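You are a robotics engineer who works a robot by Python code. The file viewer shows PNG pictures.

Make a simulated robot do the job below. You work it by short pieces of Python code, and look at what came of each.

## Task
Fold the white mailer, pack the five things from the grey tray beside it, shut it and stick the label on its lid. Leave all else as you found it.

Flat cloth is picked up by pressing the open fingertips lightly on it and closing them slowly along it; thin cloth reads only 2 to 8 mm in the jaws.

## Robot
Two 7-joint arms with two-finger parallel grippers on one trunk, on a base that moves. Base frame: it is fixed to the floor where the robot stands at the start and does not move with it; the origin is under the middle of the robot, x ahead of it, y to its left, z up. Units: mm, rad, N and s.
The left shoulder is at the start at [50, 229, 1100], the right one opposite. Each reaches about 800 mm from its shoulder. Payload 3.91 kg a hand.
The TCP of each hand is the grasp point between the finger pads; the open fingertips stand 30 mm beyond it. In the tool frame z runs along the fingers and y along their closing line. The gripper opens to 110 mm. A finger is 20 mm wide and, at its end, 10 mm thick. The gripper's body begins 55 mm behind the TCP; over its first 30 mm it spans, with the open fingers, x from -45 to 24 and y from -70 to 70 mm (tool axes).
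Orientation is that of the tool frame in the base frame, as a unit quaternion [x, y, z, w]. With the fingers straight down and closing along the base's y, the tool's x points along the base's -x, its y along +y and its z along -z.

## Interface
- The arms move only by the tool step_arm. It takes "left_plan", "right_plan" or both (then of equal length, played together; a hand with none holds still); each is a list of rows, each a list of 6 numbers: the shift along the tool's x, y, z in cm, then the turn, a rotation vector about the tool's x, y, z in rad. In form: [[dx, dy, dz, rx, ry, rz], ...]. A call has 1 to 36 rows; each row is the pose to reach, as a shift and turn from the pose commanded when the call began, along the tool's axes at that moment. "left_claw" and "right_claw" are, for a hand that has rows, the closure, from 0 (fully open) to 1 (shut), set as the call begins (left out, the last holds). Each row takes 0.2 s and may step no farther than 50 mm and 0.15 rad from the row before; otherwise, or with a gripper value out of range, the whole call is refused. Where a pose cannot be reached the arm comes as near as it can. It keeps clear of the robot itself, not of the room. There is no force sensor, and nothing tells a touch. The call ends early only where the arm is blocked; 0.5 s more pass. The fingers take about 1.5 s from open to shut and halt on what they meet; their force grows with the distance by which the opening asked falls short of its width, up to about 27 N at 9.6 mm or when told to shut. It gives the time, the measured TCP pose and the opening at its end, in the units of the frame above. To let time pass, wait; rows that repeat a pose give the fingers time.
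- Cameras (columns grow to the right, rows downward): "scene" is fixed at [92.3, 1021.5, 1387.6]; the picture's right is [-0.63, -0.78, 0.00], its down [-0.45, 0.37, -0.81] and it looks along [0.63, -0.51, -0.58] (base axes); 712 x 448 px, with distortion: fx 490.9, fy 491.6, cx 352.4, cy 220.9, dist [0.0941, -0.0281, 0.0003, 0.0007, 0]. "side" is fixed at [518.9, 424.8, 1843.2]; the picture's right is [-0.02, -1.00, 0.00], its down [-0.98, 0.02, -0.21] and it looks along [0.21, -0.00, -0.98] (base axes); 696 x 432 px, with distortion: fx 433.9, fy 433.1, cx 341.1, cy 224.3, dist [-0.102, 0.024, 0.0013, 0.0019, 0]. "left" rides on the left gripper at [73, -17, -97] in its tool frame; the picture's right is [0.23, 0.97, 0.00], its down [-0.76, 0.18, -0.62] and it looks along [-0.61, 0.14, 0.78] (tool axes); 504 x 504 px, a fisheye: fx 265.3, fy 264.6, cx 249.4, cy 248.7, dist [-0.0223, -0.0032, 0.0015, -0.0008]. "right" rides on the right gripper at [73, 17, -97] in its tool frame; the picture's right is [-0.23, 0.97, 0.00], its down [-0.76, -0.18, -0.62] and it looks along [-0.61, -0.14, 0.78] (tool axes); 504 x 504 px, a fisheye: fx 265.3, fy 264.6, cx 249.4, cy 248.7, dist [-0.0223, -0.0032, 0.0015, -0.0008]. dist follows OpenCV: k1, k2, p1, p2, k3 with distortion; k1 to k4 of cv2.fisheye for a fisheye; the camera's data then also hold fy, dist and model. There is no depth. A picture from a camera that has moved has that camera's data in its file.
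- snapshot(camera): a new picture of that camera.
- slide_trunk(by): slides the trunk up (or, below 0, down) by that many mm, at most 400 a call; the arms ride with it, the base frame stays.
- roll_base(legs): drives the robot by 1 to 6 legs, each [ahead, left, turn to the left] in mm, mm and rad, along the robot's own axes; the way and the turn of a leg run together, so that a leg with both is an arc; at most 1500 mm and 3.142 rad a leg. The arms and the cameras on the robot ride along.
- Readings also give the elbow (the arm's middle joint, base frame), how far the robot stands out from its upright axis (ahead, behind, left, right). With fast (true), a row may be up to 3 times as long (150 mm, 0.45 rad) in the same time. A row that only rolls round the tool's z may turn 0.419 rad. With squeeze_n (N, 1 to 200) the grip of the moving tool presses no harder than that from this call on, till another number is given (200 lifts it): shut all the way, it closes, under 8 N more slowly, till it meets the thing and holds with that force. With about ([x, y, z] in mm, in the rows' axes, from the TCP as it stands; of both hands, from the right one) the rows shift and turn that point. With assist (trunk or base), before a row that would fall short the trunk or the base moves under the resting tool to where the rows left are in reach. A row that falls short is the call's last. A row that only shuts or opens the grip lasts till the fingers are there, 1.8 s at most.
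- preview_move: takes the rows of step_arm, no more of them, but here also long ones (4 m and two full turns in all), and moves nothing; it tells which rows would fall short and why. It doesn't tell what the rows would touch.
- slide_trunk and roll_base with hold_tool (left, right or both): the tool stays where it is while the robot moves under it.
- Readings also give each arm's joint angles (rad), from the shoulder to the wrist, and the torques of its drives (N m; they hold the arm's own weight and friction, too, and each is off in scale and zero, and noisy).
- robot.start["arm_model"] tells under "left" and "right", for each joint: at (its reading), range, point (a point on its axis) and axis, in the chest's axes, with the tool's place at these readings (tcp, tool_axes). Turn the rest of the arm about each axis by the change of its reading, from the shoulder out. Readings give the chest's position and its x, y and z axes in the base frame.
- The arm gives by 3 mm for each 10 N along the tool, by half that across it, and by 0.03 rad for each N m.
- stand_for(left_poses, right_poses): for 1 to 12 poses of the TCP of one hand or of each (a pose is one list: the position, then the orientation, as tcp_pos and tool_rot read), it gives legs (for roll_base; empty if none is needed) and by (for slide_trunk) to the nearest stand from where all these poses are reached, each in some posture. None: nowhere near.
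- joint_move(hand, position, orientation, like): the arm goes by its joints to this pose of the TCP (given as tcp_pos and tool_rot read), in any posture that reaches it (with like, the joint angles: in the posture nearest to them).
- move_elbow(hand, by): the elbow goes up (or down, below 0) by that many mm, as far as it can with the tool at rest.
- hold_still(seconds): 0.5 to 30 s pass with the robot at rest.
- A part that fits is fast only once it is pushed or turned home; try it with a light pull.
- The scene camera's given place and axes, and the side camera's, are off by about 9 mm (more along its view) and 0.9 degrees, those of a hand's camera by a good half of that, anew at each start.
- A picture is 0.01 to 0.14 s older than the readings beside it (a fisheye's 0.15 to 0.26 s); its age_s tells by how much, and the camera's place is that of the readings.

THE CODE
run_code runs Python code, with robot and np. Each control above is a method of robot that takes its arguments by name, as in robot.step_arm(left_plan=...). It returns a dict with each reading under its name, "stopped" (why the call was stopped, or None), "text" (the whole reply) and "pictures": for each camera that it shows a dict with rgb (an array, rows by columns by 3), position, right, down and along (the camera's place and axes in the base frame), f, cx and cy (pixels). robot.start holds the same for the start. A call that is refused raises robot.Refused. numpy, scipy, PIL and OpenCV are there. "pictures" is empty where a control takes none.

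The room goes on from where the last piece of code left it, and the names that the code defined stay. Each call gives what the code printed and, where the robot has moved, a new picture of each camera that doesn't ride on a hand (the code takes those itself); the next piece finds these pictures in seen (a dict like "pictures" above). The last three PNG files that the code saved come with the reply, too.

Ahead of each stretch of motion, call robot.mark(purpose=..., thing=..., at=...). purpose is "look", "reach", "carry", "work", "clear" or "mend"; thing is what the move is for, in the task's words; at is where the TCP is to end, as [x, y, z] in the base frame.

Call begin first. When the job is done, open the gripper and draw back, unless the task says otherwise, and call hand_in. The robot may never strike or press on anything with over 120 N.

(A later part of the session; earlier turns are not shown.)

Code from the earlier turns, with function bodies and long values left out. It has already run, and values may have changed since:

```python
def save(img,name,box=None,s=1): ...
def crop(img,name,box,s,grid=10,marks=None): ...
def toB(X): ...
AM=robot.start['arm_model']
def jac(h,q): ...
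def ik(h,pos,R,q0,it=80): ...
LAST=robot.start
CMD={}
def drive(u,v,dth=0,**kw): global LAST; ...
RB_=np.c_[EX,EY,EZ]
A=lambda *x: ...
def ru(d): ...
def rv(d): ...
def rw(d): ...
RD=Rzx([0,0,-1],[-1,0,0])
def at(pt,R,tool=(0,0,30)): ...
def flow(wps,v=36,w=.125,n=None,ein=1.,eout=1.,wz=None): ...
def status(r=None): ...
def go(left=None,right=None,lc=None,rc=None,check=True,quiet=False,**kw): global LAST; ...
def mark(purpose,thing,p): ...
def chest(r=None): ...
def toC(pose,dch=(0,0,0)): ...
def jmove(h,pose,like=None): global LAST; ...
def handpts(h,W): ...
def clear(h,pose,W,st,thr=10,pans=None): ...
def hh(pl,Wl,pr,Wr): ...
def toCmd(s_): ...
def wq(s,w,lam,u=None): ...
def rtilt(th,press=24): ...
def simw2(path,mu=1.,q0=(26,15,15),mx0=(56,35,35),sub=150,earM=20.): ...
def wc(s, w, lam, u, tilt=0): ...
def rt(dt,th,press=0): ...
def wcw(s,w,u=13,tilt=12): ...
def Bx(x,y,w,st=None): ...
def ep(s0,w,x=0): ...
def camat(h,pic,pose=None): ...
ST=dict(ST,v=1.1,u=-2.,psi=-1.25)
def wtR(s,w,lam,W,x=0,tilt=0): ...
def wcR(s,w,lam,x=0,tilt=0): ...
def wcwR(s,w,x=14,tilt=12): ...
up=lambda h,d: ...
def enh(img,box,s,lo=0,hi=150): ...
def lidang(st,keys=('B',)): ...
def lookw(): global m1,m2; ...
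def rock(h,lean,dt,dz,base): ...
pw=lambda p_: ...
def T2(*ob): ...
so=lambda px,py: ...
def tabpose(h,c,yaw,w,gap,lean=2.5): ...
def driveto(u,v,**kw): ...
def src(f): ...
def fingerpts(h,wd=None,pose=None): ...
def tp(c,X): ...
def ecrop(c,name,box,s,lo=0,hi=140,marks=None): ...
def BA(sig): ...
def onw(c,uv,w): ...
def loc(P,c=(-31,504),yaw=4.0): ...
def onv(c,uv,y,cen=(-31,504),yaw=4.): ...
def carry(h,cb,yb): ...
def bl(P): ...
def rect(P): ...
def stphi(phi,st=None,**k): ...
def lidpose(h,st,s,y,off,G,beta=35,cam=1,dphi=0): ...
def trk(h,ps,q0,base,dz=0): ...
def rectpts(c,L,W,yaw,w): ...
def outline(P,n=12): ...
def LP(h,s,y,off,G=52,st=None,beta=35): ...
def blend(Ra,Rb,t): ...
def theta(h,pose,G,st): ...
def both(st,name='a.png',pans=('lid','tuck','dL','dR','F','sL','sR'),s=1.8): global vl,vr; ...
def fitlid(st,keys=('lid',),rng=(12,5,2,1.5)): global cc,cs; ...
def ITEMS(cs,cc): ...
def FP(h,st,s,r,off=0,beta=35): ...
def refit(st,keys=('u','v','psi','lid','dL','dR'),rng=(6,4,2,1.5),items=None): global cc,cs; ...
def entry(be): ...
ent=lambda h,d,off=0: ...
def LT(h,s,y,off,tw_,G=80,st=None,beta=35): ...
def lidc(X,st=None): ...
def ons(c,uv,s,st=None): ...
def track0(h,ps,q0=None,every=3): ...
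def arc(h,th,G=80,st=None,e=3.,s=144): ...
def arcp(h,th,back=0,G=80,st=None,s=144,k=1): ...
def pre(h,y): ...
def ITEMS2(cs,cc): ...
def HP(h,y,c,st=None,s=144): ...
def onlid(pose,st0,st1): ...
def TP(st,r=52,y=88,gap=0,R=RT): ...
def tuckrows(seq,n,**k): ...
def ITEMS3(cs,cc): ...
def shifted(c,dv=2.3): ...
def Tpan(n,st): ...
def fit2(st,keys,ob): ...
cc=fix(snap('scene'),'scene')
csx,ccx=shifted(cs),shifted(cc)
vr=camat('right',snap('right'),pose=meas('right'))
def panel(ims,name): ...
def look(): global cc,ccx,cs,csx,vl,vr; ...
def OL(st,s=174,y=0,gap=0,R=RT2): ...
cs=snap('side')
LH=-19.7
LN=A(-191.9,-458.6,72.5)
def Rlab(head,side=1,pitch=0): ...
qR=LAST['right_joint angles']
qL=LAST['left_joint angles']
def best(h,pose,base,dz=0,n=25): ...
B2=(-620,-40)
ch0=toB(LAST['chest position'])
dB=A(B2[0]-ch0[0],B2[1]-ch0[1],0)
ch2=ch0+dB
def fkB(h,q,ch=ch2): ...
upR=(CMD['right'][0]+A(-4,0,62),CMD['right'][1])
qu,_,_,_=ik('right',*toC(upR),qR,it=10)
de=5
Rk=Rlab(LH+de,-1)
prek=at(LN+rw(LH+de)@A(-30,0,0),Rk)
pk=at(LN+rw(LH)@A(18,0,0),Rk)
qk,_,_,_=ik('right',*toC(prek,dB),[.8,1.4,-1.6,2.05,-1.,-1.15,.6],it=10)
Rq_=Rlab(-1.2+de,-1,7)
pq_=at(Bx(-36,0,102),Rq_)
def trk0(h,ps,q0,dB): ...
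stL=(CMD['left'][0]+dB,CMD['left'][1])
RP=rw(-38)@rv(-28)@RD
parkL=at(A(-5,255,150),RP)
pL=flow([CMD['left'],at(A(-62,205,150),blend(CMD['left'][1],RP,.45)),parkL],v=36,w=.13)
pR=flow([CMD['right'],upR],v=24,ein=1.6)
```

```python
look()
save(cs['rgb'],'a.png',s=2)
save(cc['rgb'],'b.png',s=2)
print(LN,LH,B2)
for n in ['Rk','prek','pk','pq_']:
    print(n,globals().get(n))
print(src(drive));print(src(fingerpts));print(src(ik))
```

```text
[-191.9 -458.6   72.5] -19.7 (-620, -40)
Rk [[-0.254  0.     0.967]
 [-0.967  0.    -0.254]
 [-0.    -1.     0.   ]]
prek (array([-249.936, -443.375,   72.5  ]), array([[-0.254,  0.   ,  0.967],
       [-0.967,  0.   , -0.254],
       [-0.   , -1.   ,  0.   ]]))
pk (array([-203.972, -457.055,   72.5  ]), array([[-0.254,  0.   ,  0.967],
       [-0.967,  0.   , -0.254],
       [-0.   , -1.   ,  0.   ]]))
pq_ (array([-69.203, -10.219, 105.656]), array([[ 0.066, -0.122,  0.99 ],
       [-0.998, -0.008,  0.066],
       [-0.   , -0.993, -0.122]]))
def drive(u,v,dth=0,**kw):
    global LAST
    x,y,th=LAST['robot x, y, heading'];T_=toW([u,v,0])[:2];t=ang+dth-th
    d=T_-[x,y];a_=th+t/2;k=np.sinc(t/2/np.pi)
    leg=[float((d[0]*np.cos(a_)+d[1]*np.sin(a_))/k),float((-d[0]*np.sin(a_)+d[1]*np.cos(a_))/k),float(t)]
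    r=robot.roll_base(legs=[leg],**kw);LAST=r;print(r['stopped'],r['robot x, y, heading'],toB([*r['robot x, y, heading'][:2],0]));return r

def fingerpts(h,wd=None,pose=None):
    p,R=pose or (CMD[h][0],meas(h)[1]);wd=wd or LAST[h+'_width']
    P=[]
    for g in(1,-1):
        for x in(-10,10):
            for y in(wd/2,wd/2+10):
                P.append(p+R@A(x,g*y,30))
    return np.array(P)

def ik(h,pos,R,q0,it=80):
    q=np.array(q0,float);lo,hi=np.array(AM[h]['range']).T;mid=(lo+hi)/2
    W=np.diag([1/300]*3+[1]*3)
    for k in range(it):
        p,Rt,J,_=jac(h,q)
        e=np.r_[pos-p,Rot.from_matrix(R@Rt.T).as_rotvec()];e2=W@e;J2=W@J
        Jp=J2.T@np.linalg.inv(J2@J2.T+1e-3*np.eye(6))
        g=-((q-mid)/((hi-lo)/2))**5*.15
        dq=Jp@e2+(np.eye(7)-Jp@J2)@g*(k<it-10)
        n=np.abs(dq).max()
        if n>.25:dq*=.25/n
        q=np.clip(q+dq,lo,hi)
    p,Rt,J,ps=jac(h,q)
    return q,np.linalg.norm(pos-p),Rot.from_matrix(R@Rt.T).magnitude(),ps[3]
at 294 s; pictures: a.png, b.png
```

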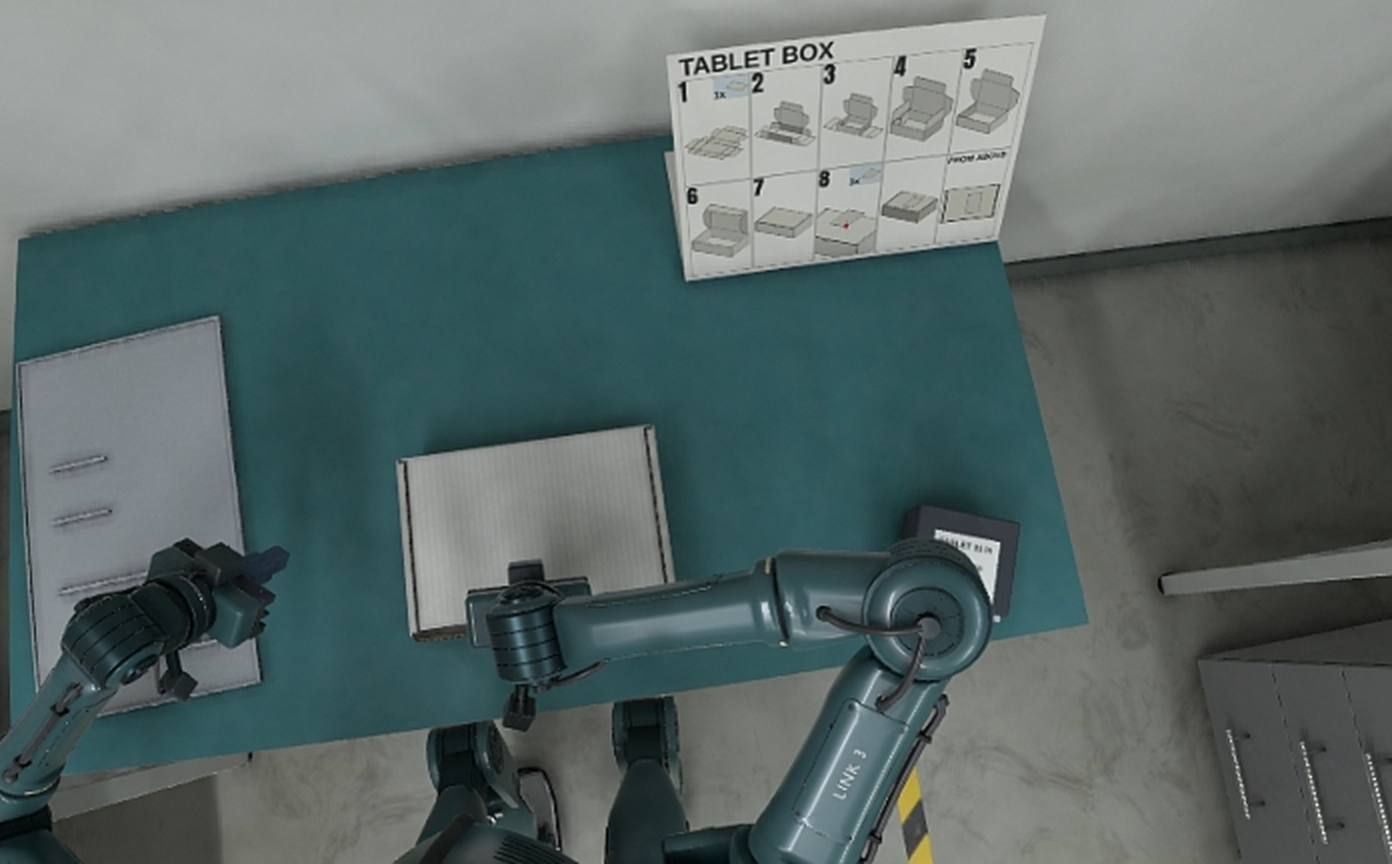

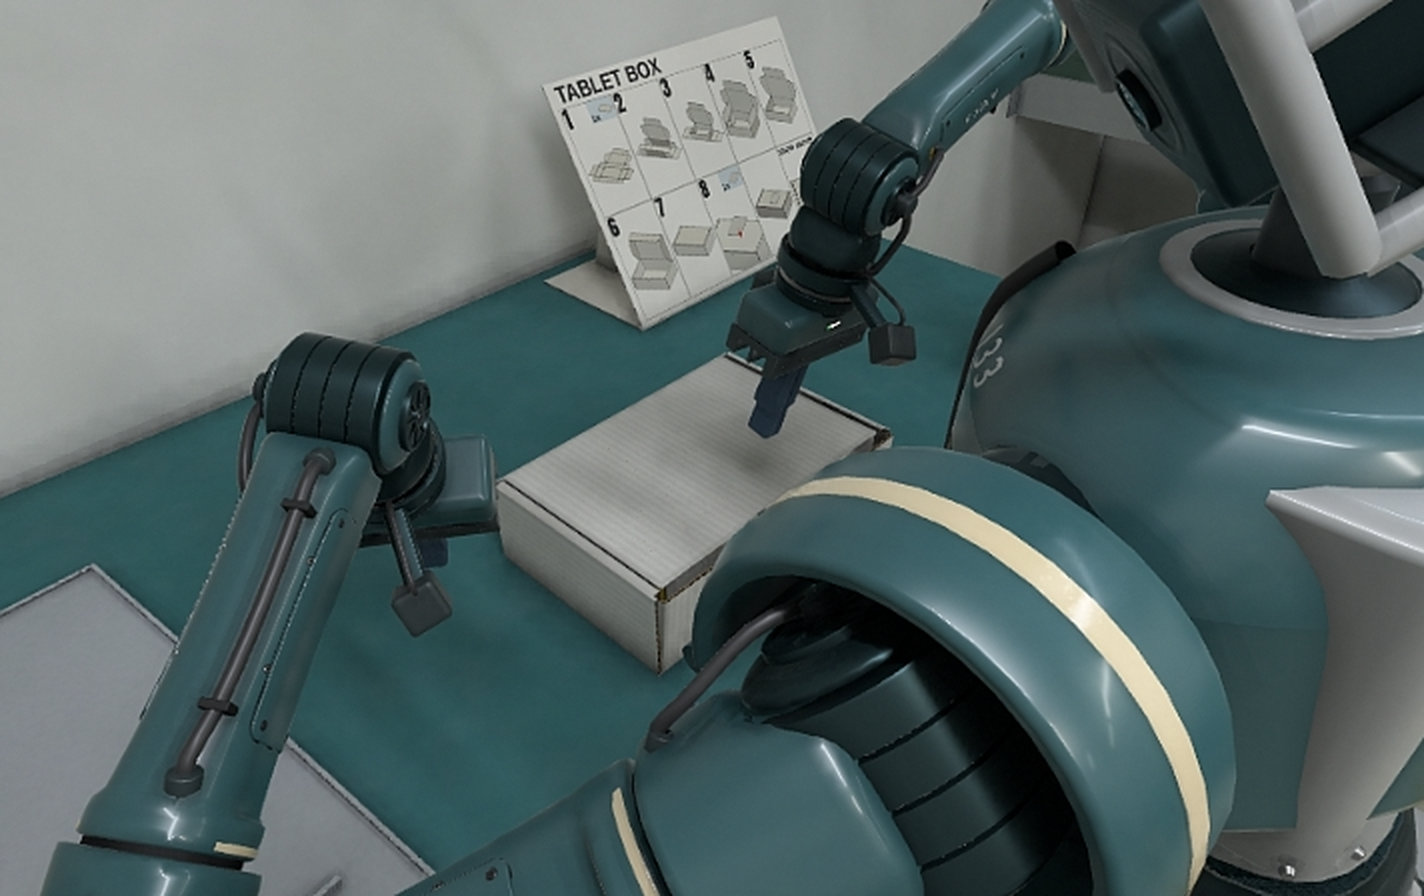

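```python
crop(cs['rgb'],'a.png',(400,70,510,135),12,grid=0)
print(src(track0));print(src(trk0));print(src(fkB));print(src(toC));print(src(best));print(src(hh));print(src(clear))
import linecache
ks=[k for k in linecache.cache if k.startswith('code')]
ks.sort(key=lambda k:int(k[4:]))
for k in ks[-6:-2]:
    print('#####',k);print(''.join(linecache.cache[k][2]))
```

```text
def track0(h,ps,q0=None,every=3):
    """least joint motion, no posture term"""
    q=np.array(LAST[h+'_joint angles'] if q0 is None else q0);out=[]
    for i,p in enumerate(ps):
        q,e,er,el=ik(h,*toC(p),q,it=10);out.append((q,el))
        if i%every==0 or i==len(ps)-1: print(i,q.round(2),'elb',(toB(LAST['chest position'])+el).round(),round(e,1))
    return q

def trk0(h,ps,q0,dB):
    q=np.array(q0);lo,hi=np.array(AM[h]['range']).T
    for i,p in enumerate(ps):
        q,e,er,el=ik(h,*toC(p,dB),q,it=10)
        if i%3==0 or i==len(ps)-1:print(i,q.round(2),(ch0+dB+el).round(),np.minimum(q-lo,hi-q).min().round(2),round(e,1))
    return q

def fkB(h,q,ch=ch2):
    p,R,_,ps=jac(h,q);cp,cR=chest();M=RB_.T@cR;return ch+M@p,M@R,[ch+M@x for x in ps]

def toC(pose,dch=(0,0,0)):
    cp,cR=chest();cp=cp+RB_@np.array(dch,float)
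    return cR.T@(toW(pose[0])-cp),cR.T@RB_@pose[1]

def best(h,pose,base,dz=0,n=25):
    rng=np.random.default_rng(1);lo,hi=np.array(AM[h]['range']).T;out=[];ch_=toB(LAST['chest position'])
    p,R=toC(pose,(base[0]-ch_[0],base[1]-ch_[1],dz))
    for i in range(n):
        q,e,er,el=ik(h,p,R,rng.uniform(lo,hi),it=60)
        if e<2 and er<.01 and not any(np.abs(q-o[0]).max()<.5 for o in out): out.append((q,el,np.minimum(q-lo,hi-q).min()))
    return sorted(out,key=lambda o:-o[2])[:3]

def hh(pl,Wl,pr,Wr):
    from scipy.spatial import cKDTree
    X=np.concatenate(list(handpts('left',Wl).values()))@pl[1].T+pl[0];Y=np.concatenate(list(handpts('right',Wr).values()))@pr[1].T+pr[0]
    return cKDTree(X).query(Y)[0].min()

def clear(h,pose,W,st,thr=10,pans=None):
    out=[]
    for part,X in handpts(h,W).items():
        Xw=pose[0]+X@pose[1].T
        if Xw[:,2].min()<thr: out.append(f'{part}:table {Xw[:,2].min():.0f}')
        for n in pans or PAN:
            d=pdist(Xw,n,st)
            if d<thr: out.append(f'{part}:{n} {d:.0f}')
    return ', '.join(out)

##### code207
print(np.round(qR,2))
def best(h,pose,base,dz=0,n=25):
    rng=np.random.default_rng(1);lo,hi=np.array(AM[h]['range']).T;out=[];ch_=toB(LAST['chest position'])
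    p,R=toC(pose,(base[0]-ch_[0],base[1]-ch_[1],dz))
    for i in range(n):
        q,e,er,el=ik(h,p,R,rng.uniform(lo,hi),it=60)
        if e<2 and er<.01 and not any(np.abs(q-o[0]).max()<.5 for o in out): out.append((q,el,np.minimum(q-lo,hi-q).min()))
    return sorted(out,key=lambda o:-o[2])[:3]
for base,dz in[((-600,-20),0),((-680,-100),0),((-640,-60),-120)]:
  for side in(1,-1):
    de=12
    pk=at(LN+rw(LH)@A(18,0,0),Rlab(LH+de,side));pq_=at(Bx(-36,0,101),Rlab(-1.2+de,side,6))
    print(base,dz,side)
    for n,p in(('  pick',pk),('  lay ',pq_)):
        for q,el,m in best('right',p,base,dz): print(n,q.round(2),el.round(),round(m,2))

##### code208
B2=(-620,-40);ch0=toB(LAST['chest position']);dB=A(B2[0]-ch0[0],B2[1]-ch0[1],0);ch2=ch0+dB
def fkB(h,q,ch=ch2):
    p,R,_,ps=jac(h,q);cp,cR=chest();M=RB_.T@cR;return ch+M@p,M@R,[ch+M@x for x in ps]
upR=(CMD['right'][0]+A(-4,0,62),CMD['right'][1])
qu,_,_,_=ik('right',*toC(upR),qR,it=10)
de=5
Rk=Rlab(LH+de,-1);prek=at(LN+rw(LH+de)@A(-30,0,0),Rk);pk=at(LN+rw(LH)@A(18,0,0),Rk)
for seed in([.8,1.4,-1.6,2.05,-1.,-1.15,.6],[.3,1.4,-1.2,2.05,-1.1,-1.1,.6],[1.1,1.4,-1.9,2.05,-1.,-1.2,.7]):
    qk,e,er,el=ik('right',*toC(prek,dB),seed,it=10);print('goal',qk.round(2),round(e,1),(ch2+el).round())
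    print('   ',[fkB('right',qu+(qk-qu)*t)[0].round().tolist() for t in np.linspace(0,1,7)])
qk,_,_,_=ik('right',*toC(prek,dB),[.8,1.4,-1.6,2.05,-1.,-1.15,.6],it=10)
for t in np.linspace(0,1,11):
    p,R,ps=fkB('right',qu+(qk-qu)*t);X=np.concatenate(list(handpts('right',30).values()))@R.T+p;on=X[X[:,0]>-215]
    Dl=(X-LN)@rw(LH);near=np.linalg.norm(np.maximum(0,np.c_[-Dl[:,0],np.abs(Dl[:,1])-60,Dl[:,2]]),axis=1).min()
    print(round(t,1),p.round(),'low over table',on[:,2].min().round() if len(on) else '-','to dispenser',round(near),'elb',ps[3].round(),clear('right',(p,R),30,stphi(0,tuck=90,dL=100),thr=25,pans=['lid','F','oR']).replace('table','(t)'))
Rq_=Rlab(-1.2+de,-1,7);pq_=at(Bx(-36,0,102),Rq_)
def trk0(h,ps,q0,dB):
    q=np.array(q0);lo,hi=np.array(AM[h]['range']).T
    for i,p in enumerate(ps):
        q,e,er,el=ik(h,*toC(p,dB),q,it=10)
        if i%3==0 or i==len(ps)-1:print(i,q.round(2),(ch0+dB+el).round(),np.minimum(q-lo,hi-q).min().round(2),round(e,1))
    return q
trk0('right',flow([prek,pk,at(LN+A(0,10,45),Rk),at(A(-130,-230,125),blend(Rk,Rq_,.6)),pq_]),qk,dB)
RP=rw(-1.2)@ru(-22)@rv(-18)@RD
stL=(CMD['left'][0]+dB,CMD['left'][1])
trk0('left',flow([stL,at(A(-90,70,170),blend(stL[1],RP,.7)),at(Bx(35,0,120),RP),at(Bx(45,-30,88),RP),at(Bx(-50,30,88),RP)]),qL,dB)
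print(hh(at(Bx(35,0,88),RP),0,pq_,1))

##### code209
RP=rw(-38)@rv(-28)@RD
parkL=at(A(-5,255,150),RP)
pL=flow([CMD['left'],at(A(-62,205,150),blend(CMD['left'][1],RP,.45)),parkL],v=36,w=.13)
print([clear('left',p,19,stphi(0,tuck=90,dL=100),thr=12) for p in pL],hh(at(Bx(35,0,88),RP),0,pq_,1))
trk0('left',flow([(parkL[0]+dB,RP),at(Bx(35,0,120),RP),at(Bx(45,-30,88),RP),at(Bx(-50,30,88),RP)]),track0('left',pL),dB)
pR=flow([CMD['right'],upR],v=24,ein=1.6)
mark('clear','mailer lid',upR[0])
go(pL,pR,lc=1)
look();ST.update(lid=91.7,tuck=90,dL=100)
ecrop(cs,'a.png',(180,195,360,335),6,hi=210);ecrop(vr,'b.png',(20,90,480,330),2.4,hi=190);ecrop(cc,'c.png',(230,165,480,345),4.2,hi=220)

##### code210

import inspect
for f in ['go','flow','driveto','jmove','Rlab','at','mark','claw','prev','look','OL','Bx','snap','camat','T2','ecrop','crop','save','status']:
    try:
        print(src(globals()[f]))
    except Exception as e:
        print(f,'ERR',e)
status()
at 294 s; pictures: a.png
```

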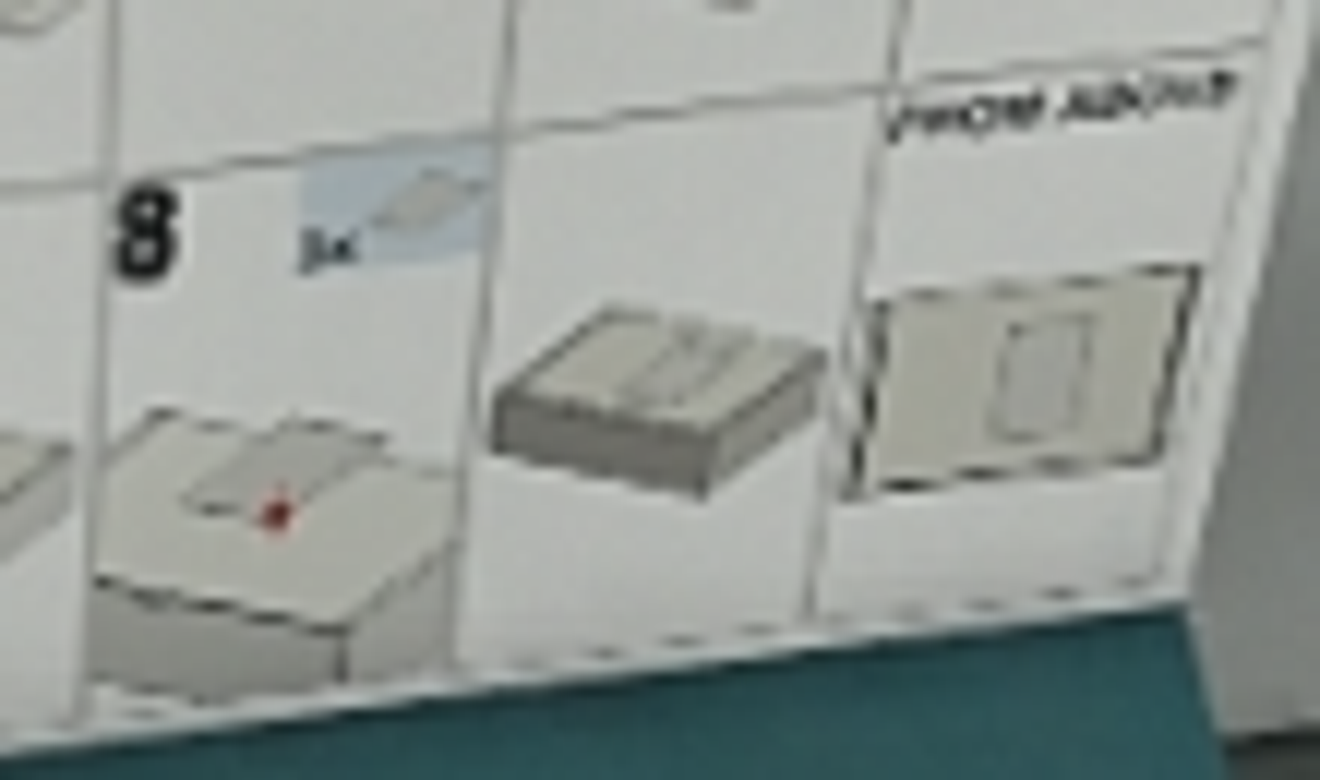

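```python
qR=np.array(LAST['right_joint angles']);qL=np.array(LAST['left_joint angles'])
print({k:v for k,v in LAST.items() if 'stand' in k or 'out' in k or 'ahead' in k})
for back,up,lf in[(55,10,10),(65,12,15),(75,15,25)]:
    g=at(LN+rw(LH+5)@A(-back,lf,up),Rk)
    qk,e,er,el=ik('right',*toC(g,dB),[.63,1.47,-1.72,2.18,-1.05,-1.4,.76],it=10)
    lo,hi=np.array(AM['right']['range']).T
    print(back,'goal',qk.round(2),round(e,1),'margin',np.minimum(qk-lo,hi-qk).round(2))
    for t in np.linspace(0,1,11):
        p,R,ps=fkB('right',qR+(qk-qR)*t);X=np.concatenate(list(handpts('right',30).values()))@R.T+p;on=X[X[:,0]>-215]
        Dl=(X-LN)@rw(LH);near=np.linalg.norm(np.maximum(0,np.c_[-Dl[:,0],np.abs(Dl[:,1])-60,Dl[:,2]]),axis=1).min()
        print('  ',round(t,1),p.round(),'low over table',on[:,2].min().round() if len(on) else '-','to dispenser',round(near),'elb',ps[3].round(),clear('right',(p,R),30,stphi(0,tuck=90,dL=100),thr=25,pans=['lid','F','oR']).replace('table','(t)'))
```

```text
{"left joints allow a turn about the tool's z of": [3.316, -2.793], "right joints allow a turn about the tool's z of": [4.887, -1.396], 'stands out': [456.0, 295.0, 550.0, 454.0]}
55 goal [ 0.6   1.48 -1.74  2.27 -1.08 -1.47  0.71] 0.0 margin [1.75 1.08 0.82 0.24 1.79 0.54 2.29]
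   0.0 [-266. -113.  182.] low over table - to dispenser 276 elb [-330. -429.  444.] 
   0.1 [-284.  -81.  163.] low over table - to dispenser 280 elb [-330. -452.  404.] 
   0.2 [-291.  -57.  160.] low over table - to dispenser 289 elb [-339. -473.  366.] 
   0.3 [-285.  -46.  165.] low over table 201.0 to dispenser 245 elb [-355. -493.  332.] 
   0.4 [-266.  -54.  170.] low over table 170.0 to dispenser 204 elb [-377. -511.  304.] 
   0.5 [-241.  -81.  168.] low over table 134.0 to dispenser 178 elb [-405. -527.  282.] 
   0.6 [-216. -128.  156.] low over table 102.0 to dispenser 170 elb [-435. -542.  268.] 
   0.7 [-202. -192.  135.] low over table 89.0 to dispenser 122 elb [-466. -554.  262.] 
   0.8 [-206. -267.  111.] low over table 80.0 to dispenser 86 elb [-496. -563.  264.] 
   0.9 [-229. -348.   91.] low over table 65.0 to dispenser 49 elb [-524. -571.  274.] body:(t) 19
   1.0 [-272. -427.   82.] low over table - to dispenser 54 elb [-548. -576.  290.] body:(t) 12
65 goal [ 0.59  1.48 -1.76  2.3  -1.09 -1.5   0.69] 0.0 margin [1.74 1.09 0.81 0.22 1.77 0.5  2.31]
   0.0 [-266. -113.  182.] low over table - to dispenser 276 elb [-330. -429.  444.] 
   0.1 [-285.  -81.  162.] low over table - to dispenser 281 elb [-330. -452.  404.] 
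   0.2 [-294.  -56.  159.] low over table - to dispenser 289 elb [-339. -473.  365.] 
   0.3 [-290.  -45.  164.] low over table - to dispenser 245 elb [-355. -493.  331.] 
   0.4 [-272.  -51.  170.] low over table 170.0 to dispenser 206 elb [-377. -511.  303.] 
   0.5 [-247.  -78.  168.] low over table 134.0 to dispenser 182 elb [-404. -527.  281.] 
   0.6 [-224. -124.  157.] low over table 113.0 to dispenser 176 elb [-435. -541.  267.] 
   0.7 [-210. -187.  137.] low over table 107.0 to dispenser 128 elb [-466. -553.  261.] 
   0.8 [-214. -262.  113.] low over table 82.0 to dispenser 94 elb [-496. -563.  263.] 
   0.9 [-237. -342.   93.] low over table 67.0 to dispenser 59 elb [-524. -571.  272.] body:(t) 21
   1.0 [-280. -420.   84.] low over table - to dispenser 64 elb [-548. -576.  288.] body:(t) 15
75 goal [ 0.58  1.46 -1.77  2.33 -1.1  -1.54  0.65] 0.0 margin [1.73 1.1  0.8  0.18 1.76 0.46 2.35]
   0.0 [-266. -113.  182.] low over table - to dispenser 276 elb [-330. -429.  444.] 
   0.1 [-287.  -80.  162.] low over table - to dispenser 281 elb [-330. -451.  403.] 
   0.2 [-298.  -54.  159.] low over table - to dispenser 290 elb [-338. -472.  365.] 
   0.3 [-296.  -42.  165.] low over table - to dispenser 246 elb [-354. -492.  330.] 
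   0.4 [-280.  -47.  171.] low over table - to dispenser 209 elb [-376. -509.  301.] 
   0.5 [-256.  -72.  171.] low over table 149.0 to dispenser 187 elb [-402. -525.  279.] 
   0.6 [-232. -117.  161.] low over table 126.0 to dispenser 184 elb [-432. -540.  264.] 
   0.7 [-218. -178.  142.] low over table 112.0 to dispenser 139 elb [-463. -552.  258.] 
   0.8 [-221. -252.  118.] low over table 88.0 to dispenser 105 elb [-494. -562.  259.] 
   0.9 [-245. -331.   97.] low over table 71.0 to dispenser 72 elb [-522. -570.  268.] body:(t) 24
   1.0 [-287. -408.   87.] low over table - to dispenser 75 elb [-545. -575.  283.] body:(t) 17
at 294 s; pictures: none, as the robot has not moved
```

```python
gk=at(LN+rw(LH+5)@A(-68,16,22),Rk)
mark('reach','label',gk[0])
driveto(*B2)
qR=np.array(LAST['right_joint angles'])
qk,e,er,el=ik('right',*toC(gk),[.6,1.47,-1.75,2.3,-1.08,-1.5,.69],it=10);print(qk.round(2),e)
ch2=toB(LAST['chest position'])
print([fkB('right',qR+(qk-qR)*t,ch2)[0].round().tolist() for t in np.linspace(0,1,7)])
```

```text
None [24.0, 482.3, 0.126] [-625.229  -36.641 -778.482]
left tcp [-198.   164.3  175. ] err [ 2.8 -3.5 -1.5] rot err [-0.007  0.006  0.004] w 0.0 q [ 0.81  0.97 -0.62  2.22  1.24 -1.56  0.32] elb [-427.  439.  214.]
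right tcp [-268.  -111.1  181.6] err [ 2.4 -3.7  0.6] rot err [ 0.004 -0.014  0.008] w 0.2 q [ 2.04  0.6  -1.91  2.27 -1.55  1.16 -1.46] elb [-329. -427.  447.]
t 295.8 stopped None chest [-622.  -38.  330.]
[ 0.6   1.51 -1.75  2.33 -1.09 -1.5   0.68] 1.797546735911271e-13
[[-267.0, -111.0, 182.0], [-296.0, -61.0, 160.0], [-289.0, -44.0, 169.0], [-252.0, -77.0, 172.0], [-218.0, -164.0, 151.0], [-223.0, -287.0, 114.0], [-283.0, -418.0, 95.0]]
at 296 s; pictures: scene, side
```

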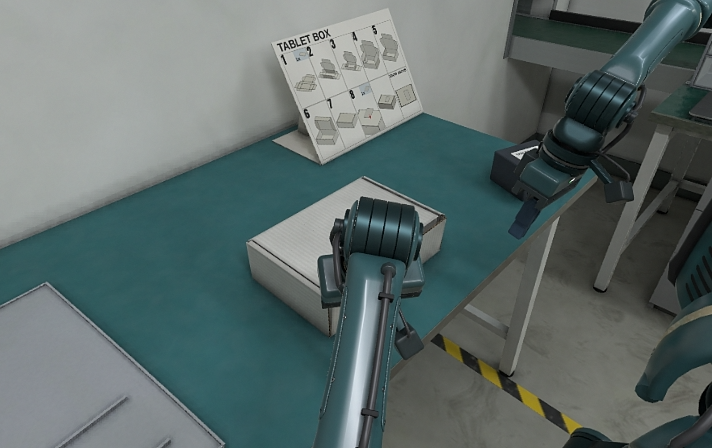

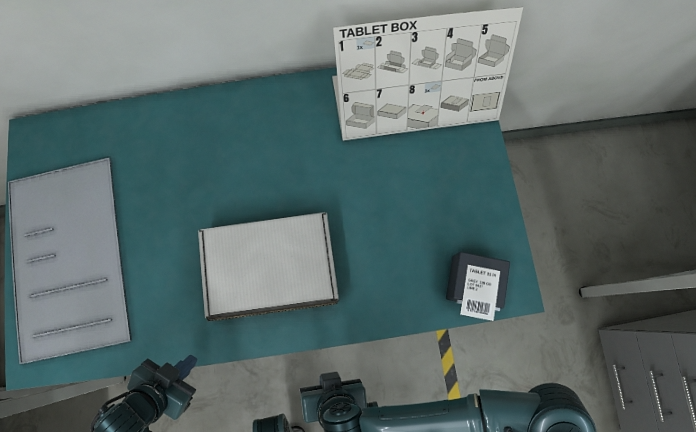

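```python
for h in CMD: CMD[h]=(CMD[h][0]+A(2,-3,0),CMD[h][1])
look()
lidq=[Bx(x,y,87) for x,y in[(-94,-138),(-94,138),(103,138),(103,-138),(4,0)]]
ecrop(cs,'a.png',(185,200,355,335),7,hi=220,marks=tp(csx,lidq))
labq=[LN+rw(LH)@A(x,y,0) for x,y in[(0,-38.8),(0,38.8),(114.7,38.8),(114.7,-38.8)]]
ecrop(cs,'b.png',(435,240,525,335),10,hi=230,marks=tp(csx,labq))
ecrop(cs,'c.png',(130,340,400,432),4.5,hi=130,marks=list(tp(csx,fingerpts('left')))+list(tp(csx,fingerpts('right'))))
```

```text
at 296 s; pictures: a.png, b.png, c.png
```

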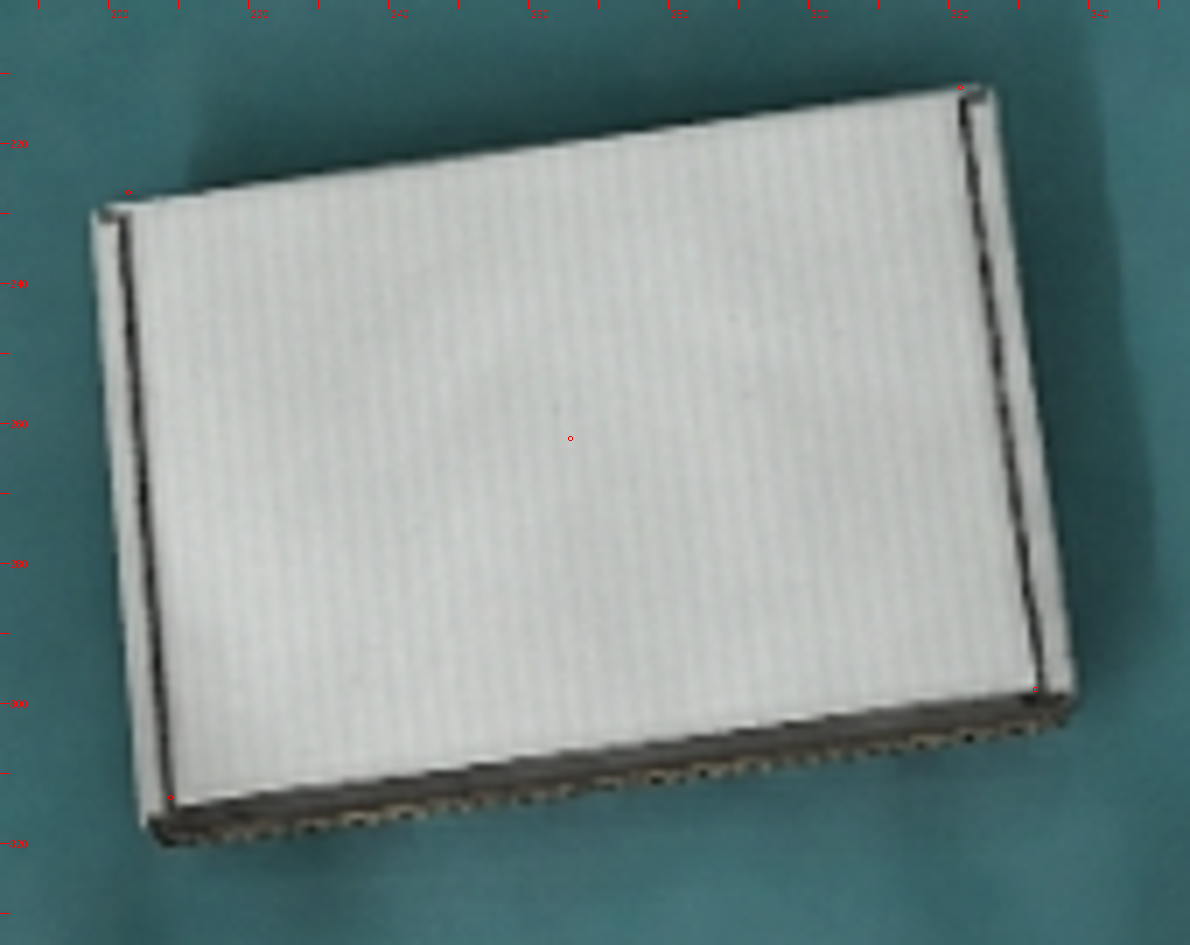

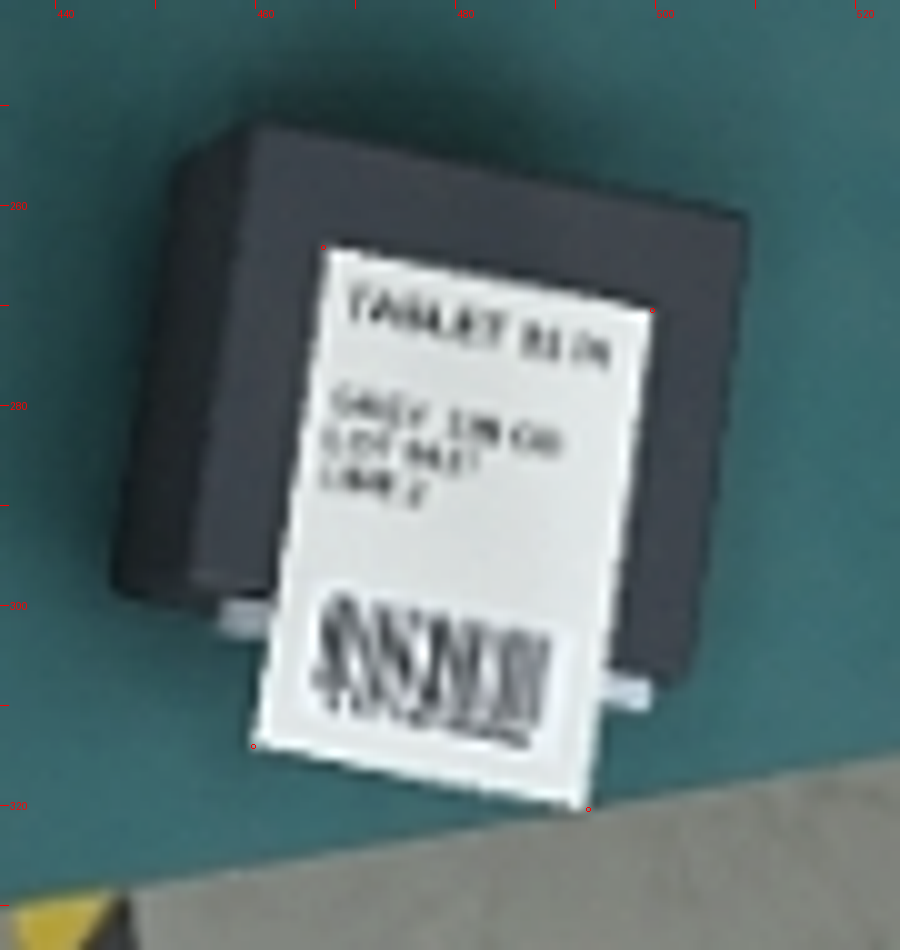

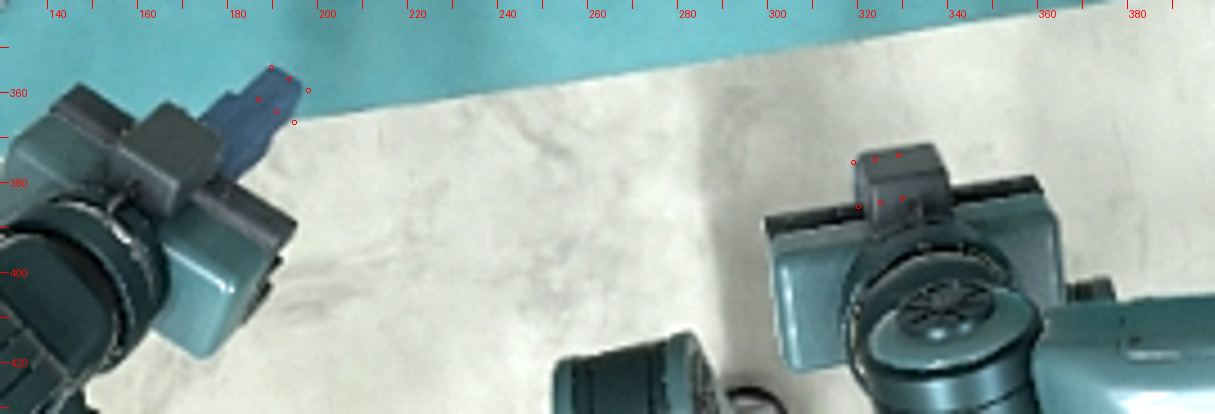

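```python
LC4=np.array([onw(csx,uv,87) for uv in[(202.4,228.5),(321.9,212.4),(333.1,298.6),(209.8,314.9)]]);print(LC4.round(1))
LIDC=LC4.mean(0);e_=(LC4[0]-LC4[1])+(LC4[3]-LC4[2]);LIDH=np.degrees(np.arctan2(e_[1],e_[0]))-90;print(LIDC,LIDH)
jmove('right',gk,like=qk)
look()
save(vr['rgb'],'a.png',s=2)
ecrop(cc,'b.png',(470,100,650,260),6,hi=220)
```

```text
[[  99.1  128.    87. ]
 [  95.7 -149.6   87. ]
 [-101.9 -146.4   87. ]
 [ -98.1  129.1   87. ]]
[-1.279 -9.728 87.   ] -0.7404458102738687
left tcp [-198.3  164.   174.9] err [ 0.5 -0.8 -1.6] rot err [-0.007  0.006  0.004] w 0.0 q [ 0.81  0.97 -0.62  2.22  1.24 -1.56  0.32] elb [-427.  439.  214.]
right tcp [-283.4 -419.    95. ] err [-0.8 -0.7  0.5] rot err [-0.002  0.     0.001] w 0.2 q [ 0.59  1.52 -1.74  2.33 -1.09 -1.49  0.68] elb [-554. -575.  295.]
t 299.9 stopped None chest [-622.  -38.  330.]
at 300 s; pictures: scene, side, a.png, b.png
```

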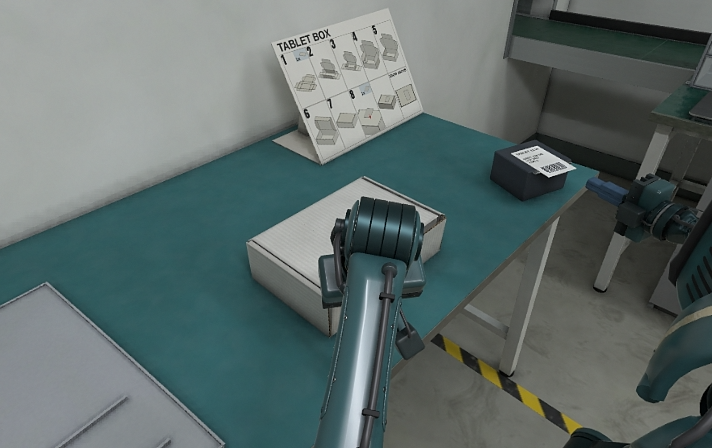

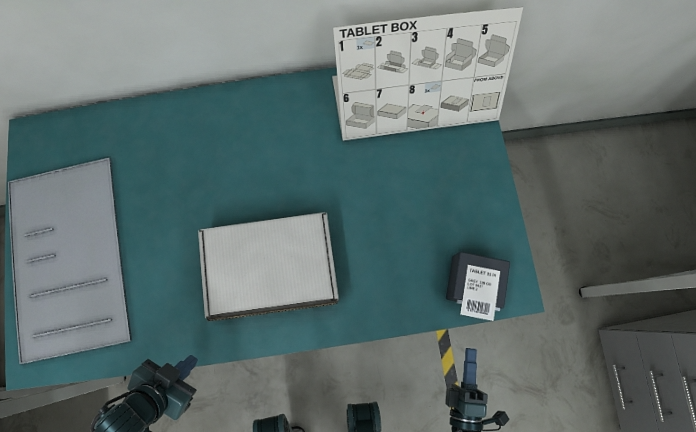

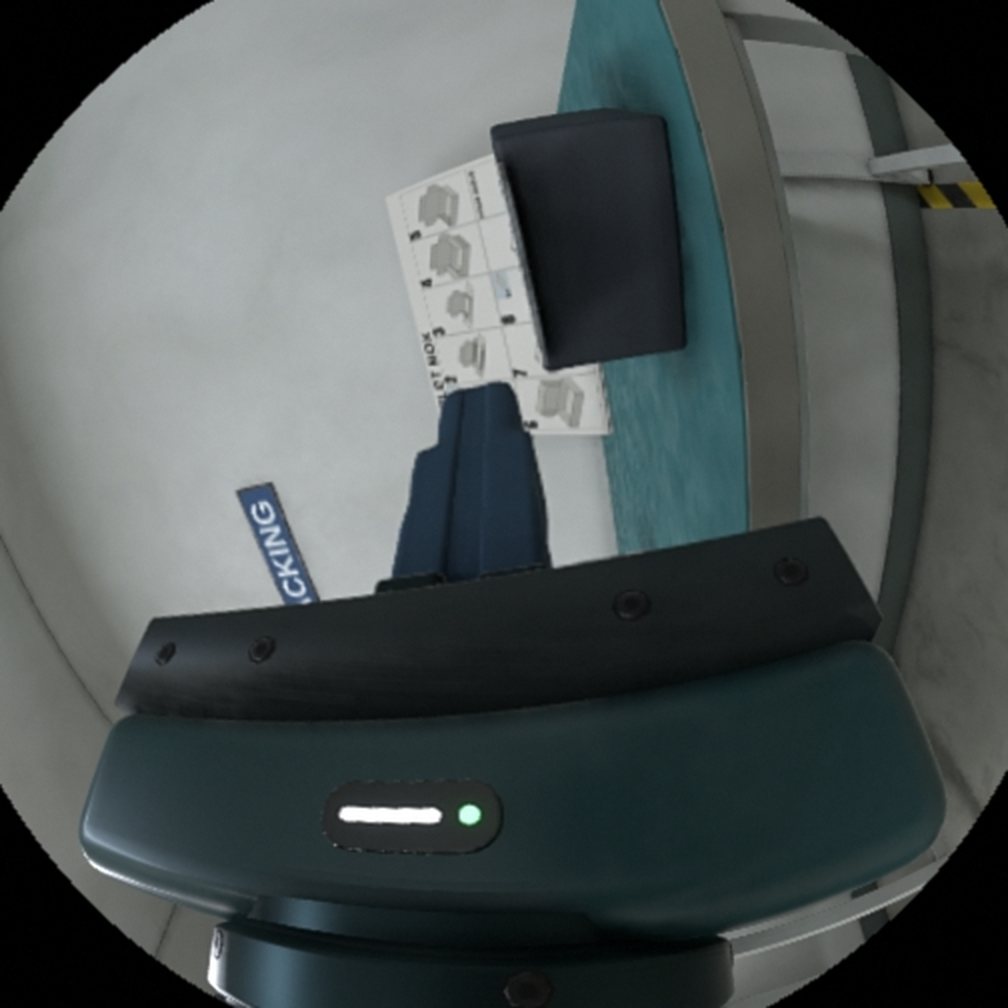

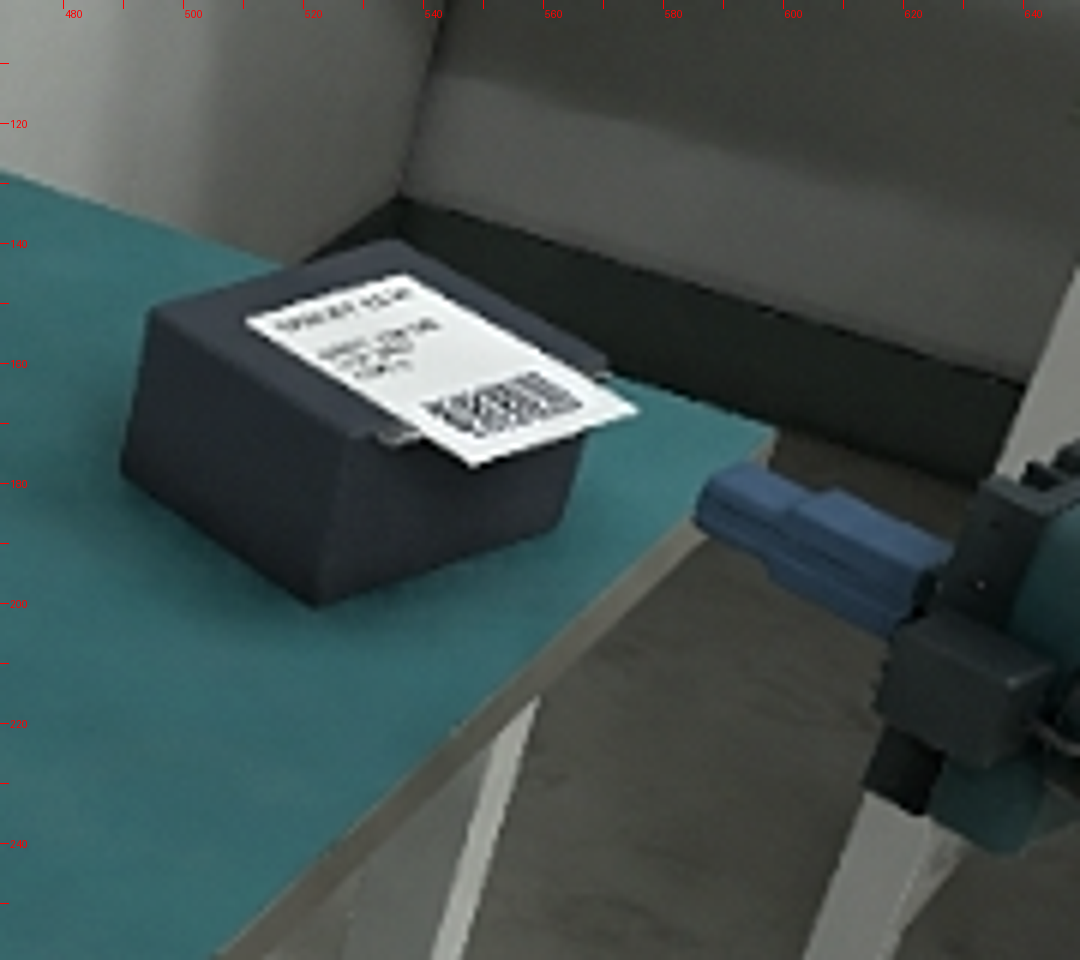

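```python
print(toB(vr['position']))
ecrop(vr,'a.png',(220,45,360,215),6,hi=200,marks=list(tp(vr,labq))+list(tp(vr,fingerpts('right'))))
ecrop(vr,'b.png',(235,55,295,195),8,hi=200,marks=list(tp(vr,labq)))
ecrop(cs,'c.png',(435,290,525,400),9,hi=200,marks=list(tp(csx,labq))+list(tp(csx,fingerpts('right'))))
print(tp(vr,labq).round(1))
```

```text
[-397.905 -463.662   75.384]
[[258.9  94.6]
 [277.9 184.3]
 [267.2 138.4]
 [253.3  78. ]]
at 300 s; pictures: a.png, b.png, c.png
```

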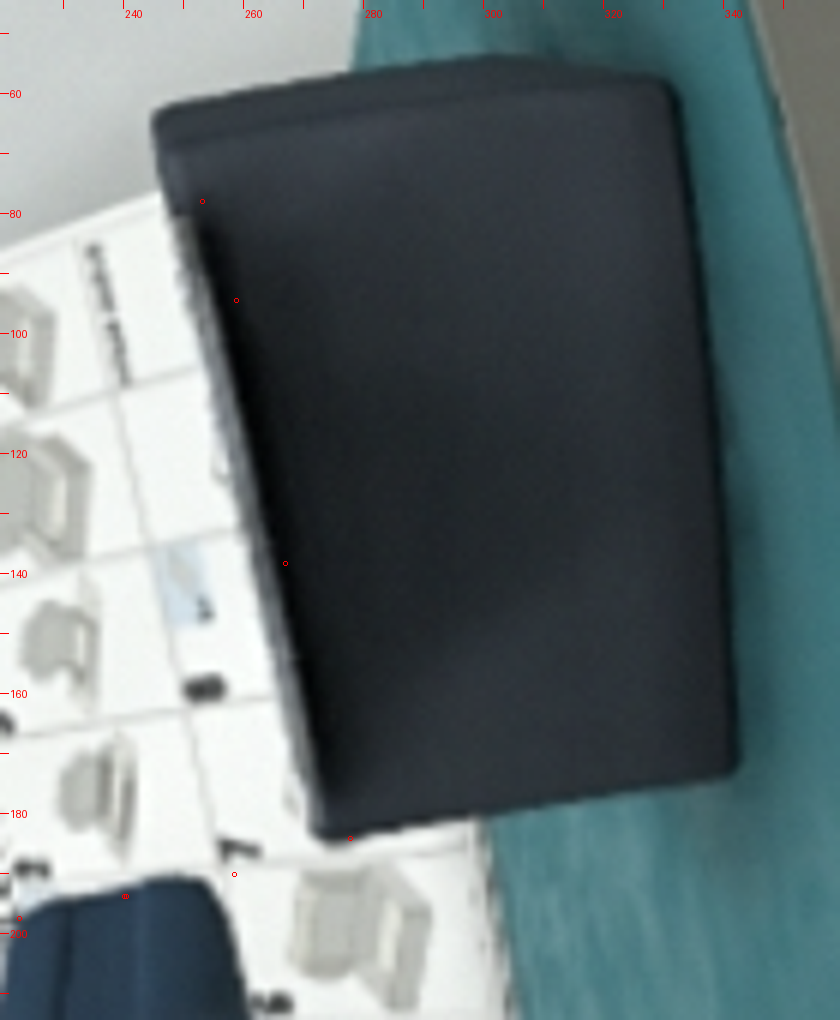

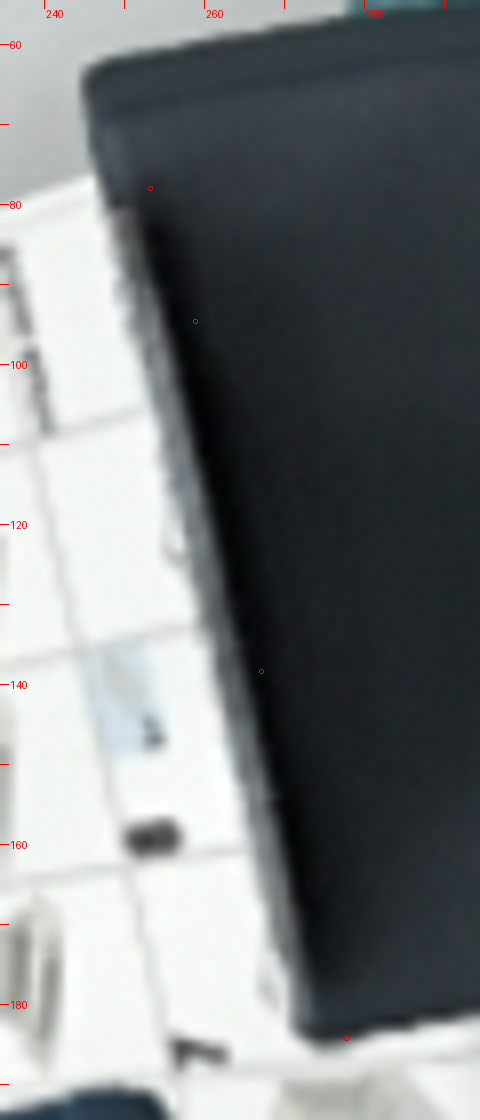

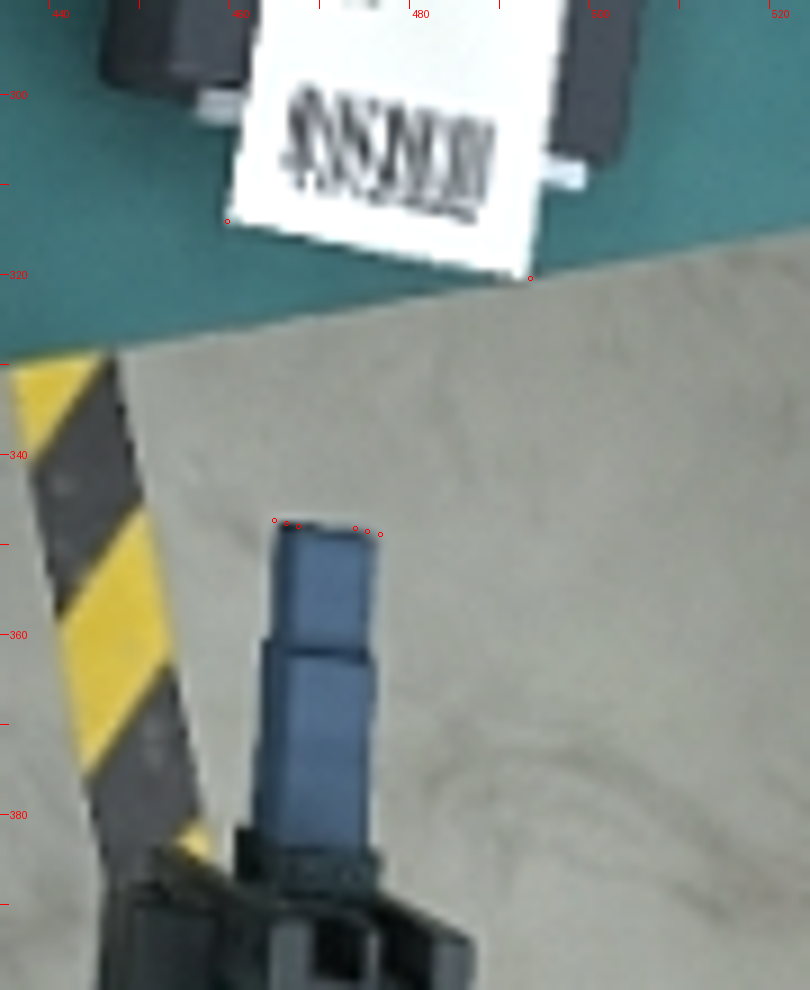

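```python
def onplane(c,uv,P,n):
    a=toB(c['position']);b=onw(c,uv,a[2]+50);d=b-a
    return a+d*((P-a)@n)/(d@n)
n_=rw(LH)@A(1,0,0)
for nm,uv,d in[('top r',(245.3,65),33),('top mid',(258.5,131),24.5),('top l',(270.5,181),33),('bar r lo',(252,81),24.5),('bar l lo',(273,177),24.5),('foot r',(332,59),33),('foot l',(342.5,172),33)]:
    X=onplane(vr,uv,LN+n_*d,n_);print(nm,X.round(1),((X-LN)@rw(LH)).round(1))
cS=[(492.3,320.3),(458.9,314.0),(466.0,264.2),(498.6,270.4)]
cC=[(576.2,167.8),(548.5,177.3),(510.3,152.8),(537.0,145.0)]
for a_,b_ in zip(cS,cC): print(T2((csx,a_),(ccx,b_)))
for w_ in(72.5,77): print(w_,[onw(csx,a_,w_).round(1) for a_ in cS])
ecrop(cc,'a.png',(560,150,640,215),12,hi=200,marks=list(tp(ccx,fingerpts('right')))+list(tp(ccx,labq)))
```

```text
top r [-181.4 -527.1   77. ] [ 33.  -60.9   4.5]
top mid [-169.7 -469.4   79.1] [24.5 -2.7  6.6]
top l [-143.  -419.9   78.4] [33.  53.   5.9]
bar r lo [-184.7 -511.    74.9] [ 24.5 -46.9   2.4]
bar l lo [-153.9 -425.    75.3] [24.5 44.4  2.8]
foot r [-179.7 -522.4    5.9] [ 33.  -56.  -66.6]
foot l [-141.9 -416.8    6. ] [ 33.   56.2 -66.5]
(array([-204.2, -492.3,   73.8]), [array([0., 0.]), array([-0., -0.])])
(array([-178.7, -420.2,   72.9]), [array([0.1, 0.2]), array([-0.2, -0. ])])
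(array([ -71.4, -458.3,   75.3]), [array([0.2, 0.3]), array([-0.4, -0. ])])
(array([ -97.2, -530.7,   75. ]), [array([0.3, 0.4]), array([-0.5, -0. ])])
72.5 [array([-204.2, -492.7,   72.5]), array([-178.3, -420.1,   72.5]), array([ -70.4, -458.8,   72.5]), array([ -96.1, -531.2,   72.5])]
77 [array([-204. , -491.2,   77. ]), array([-178.1, -418.9,   77. ]), array([ -70.7, -457.4,   77. ]), array([ -96.3, -529.5,   77. ])]
at 300 s; pictures: a.png
```

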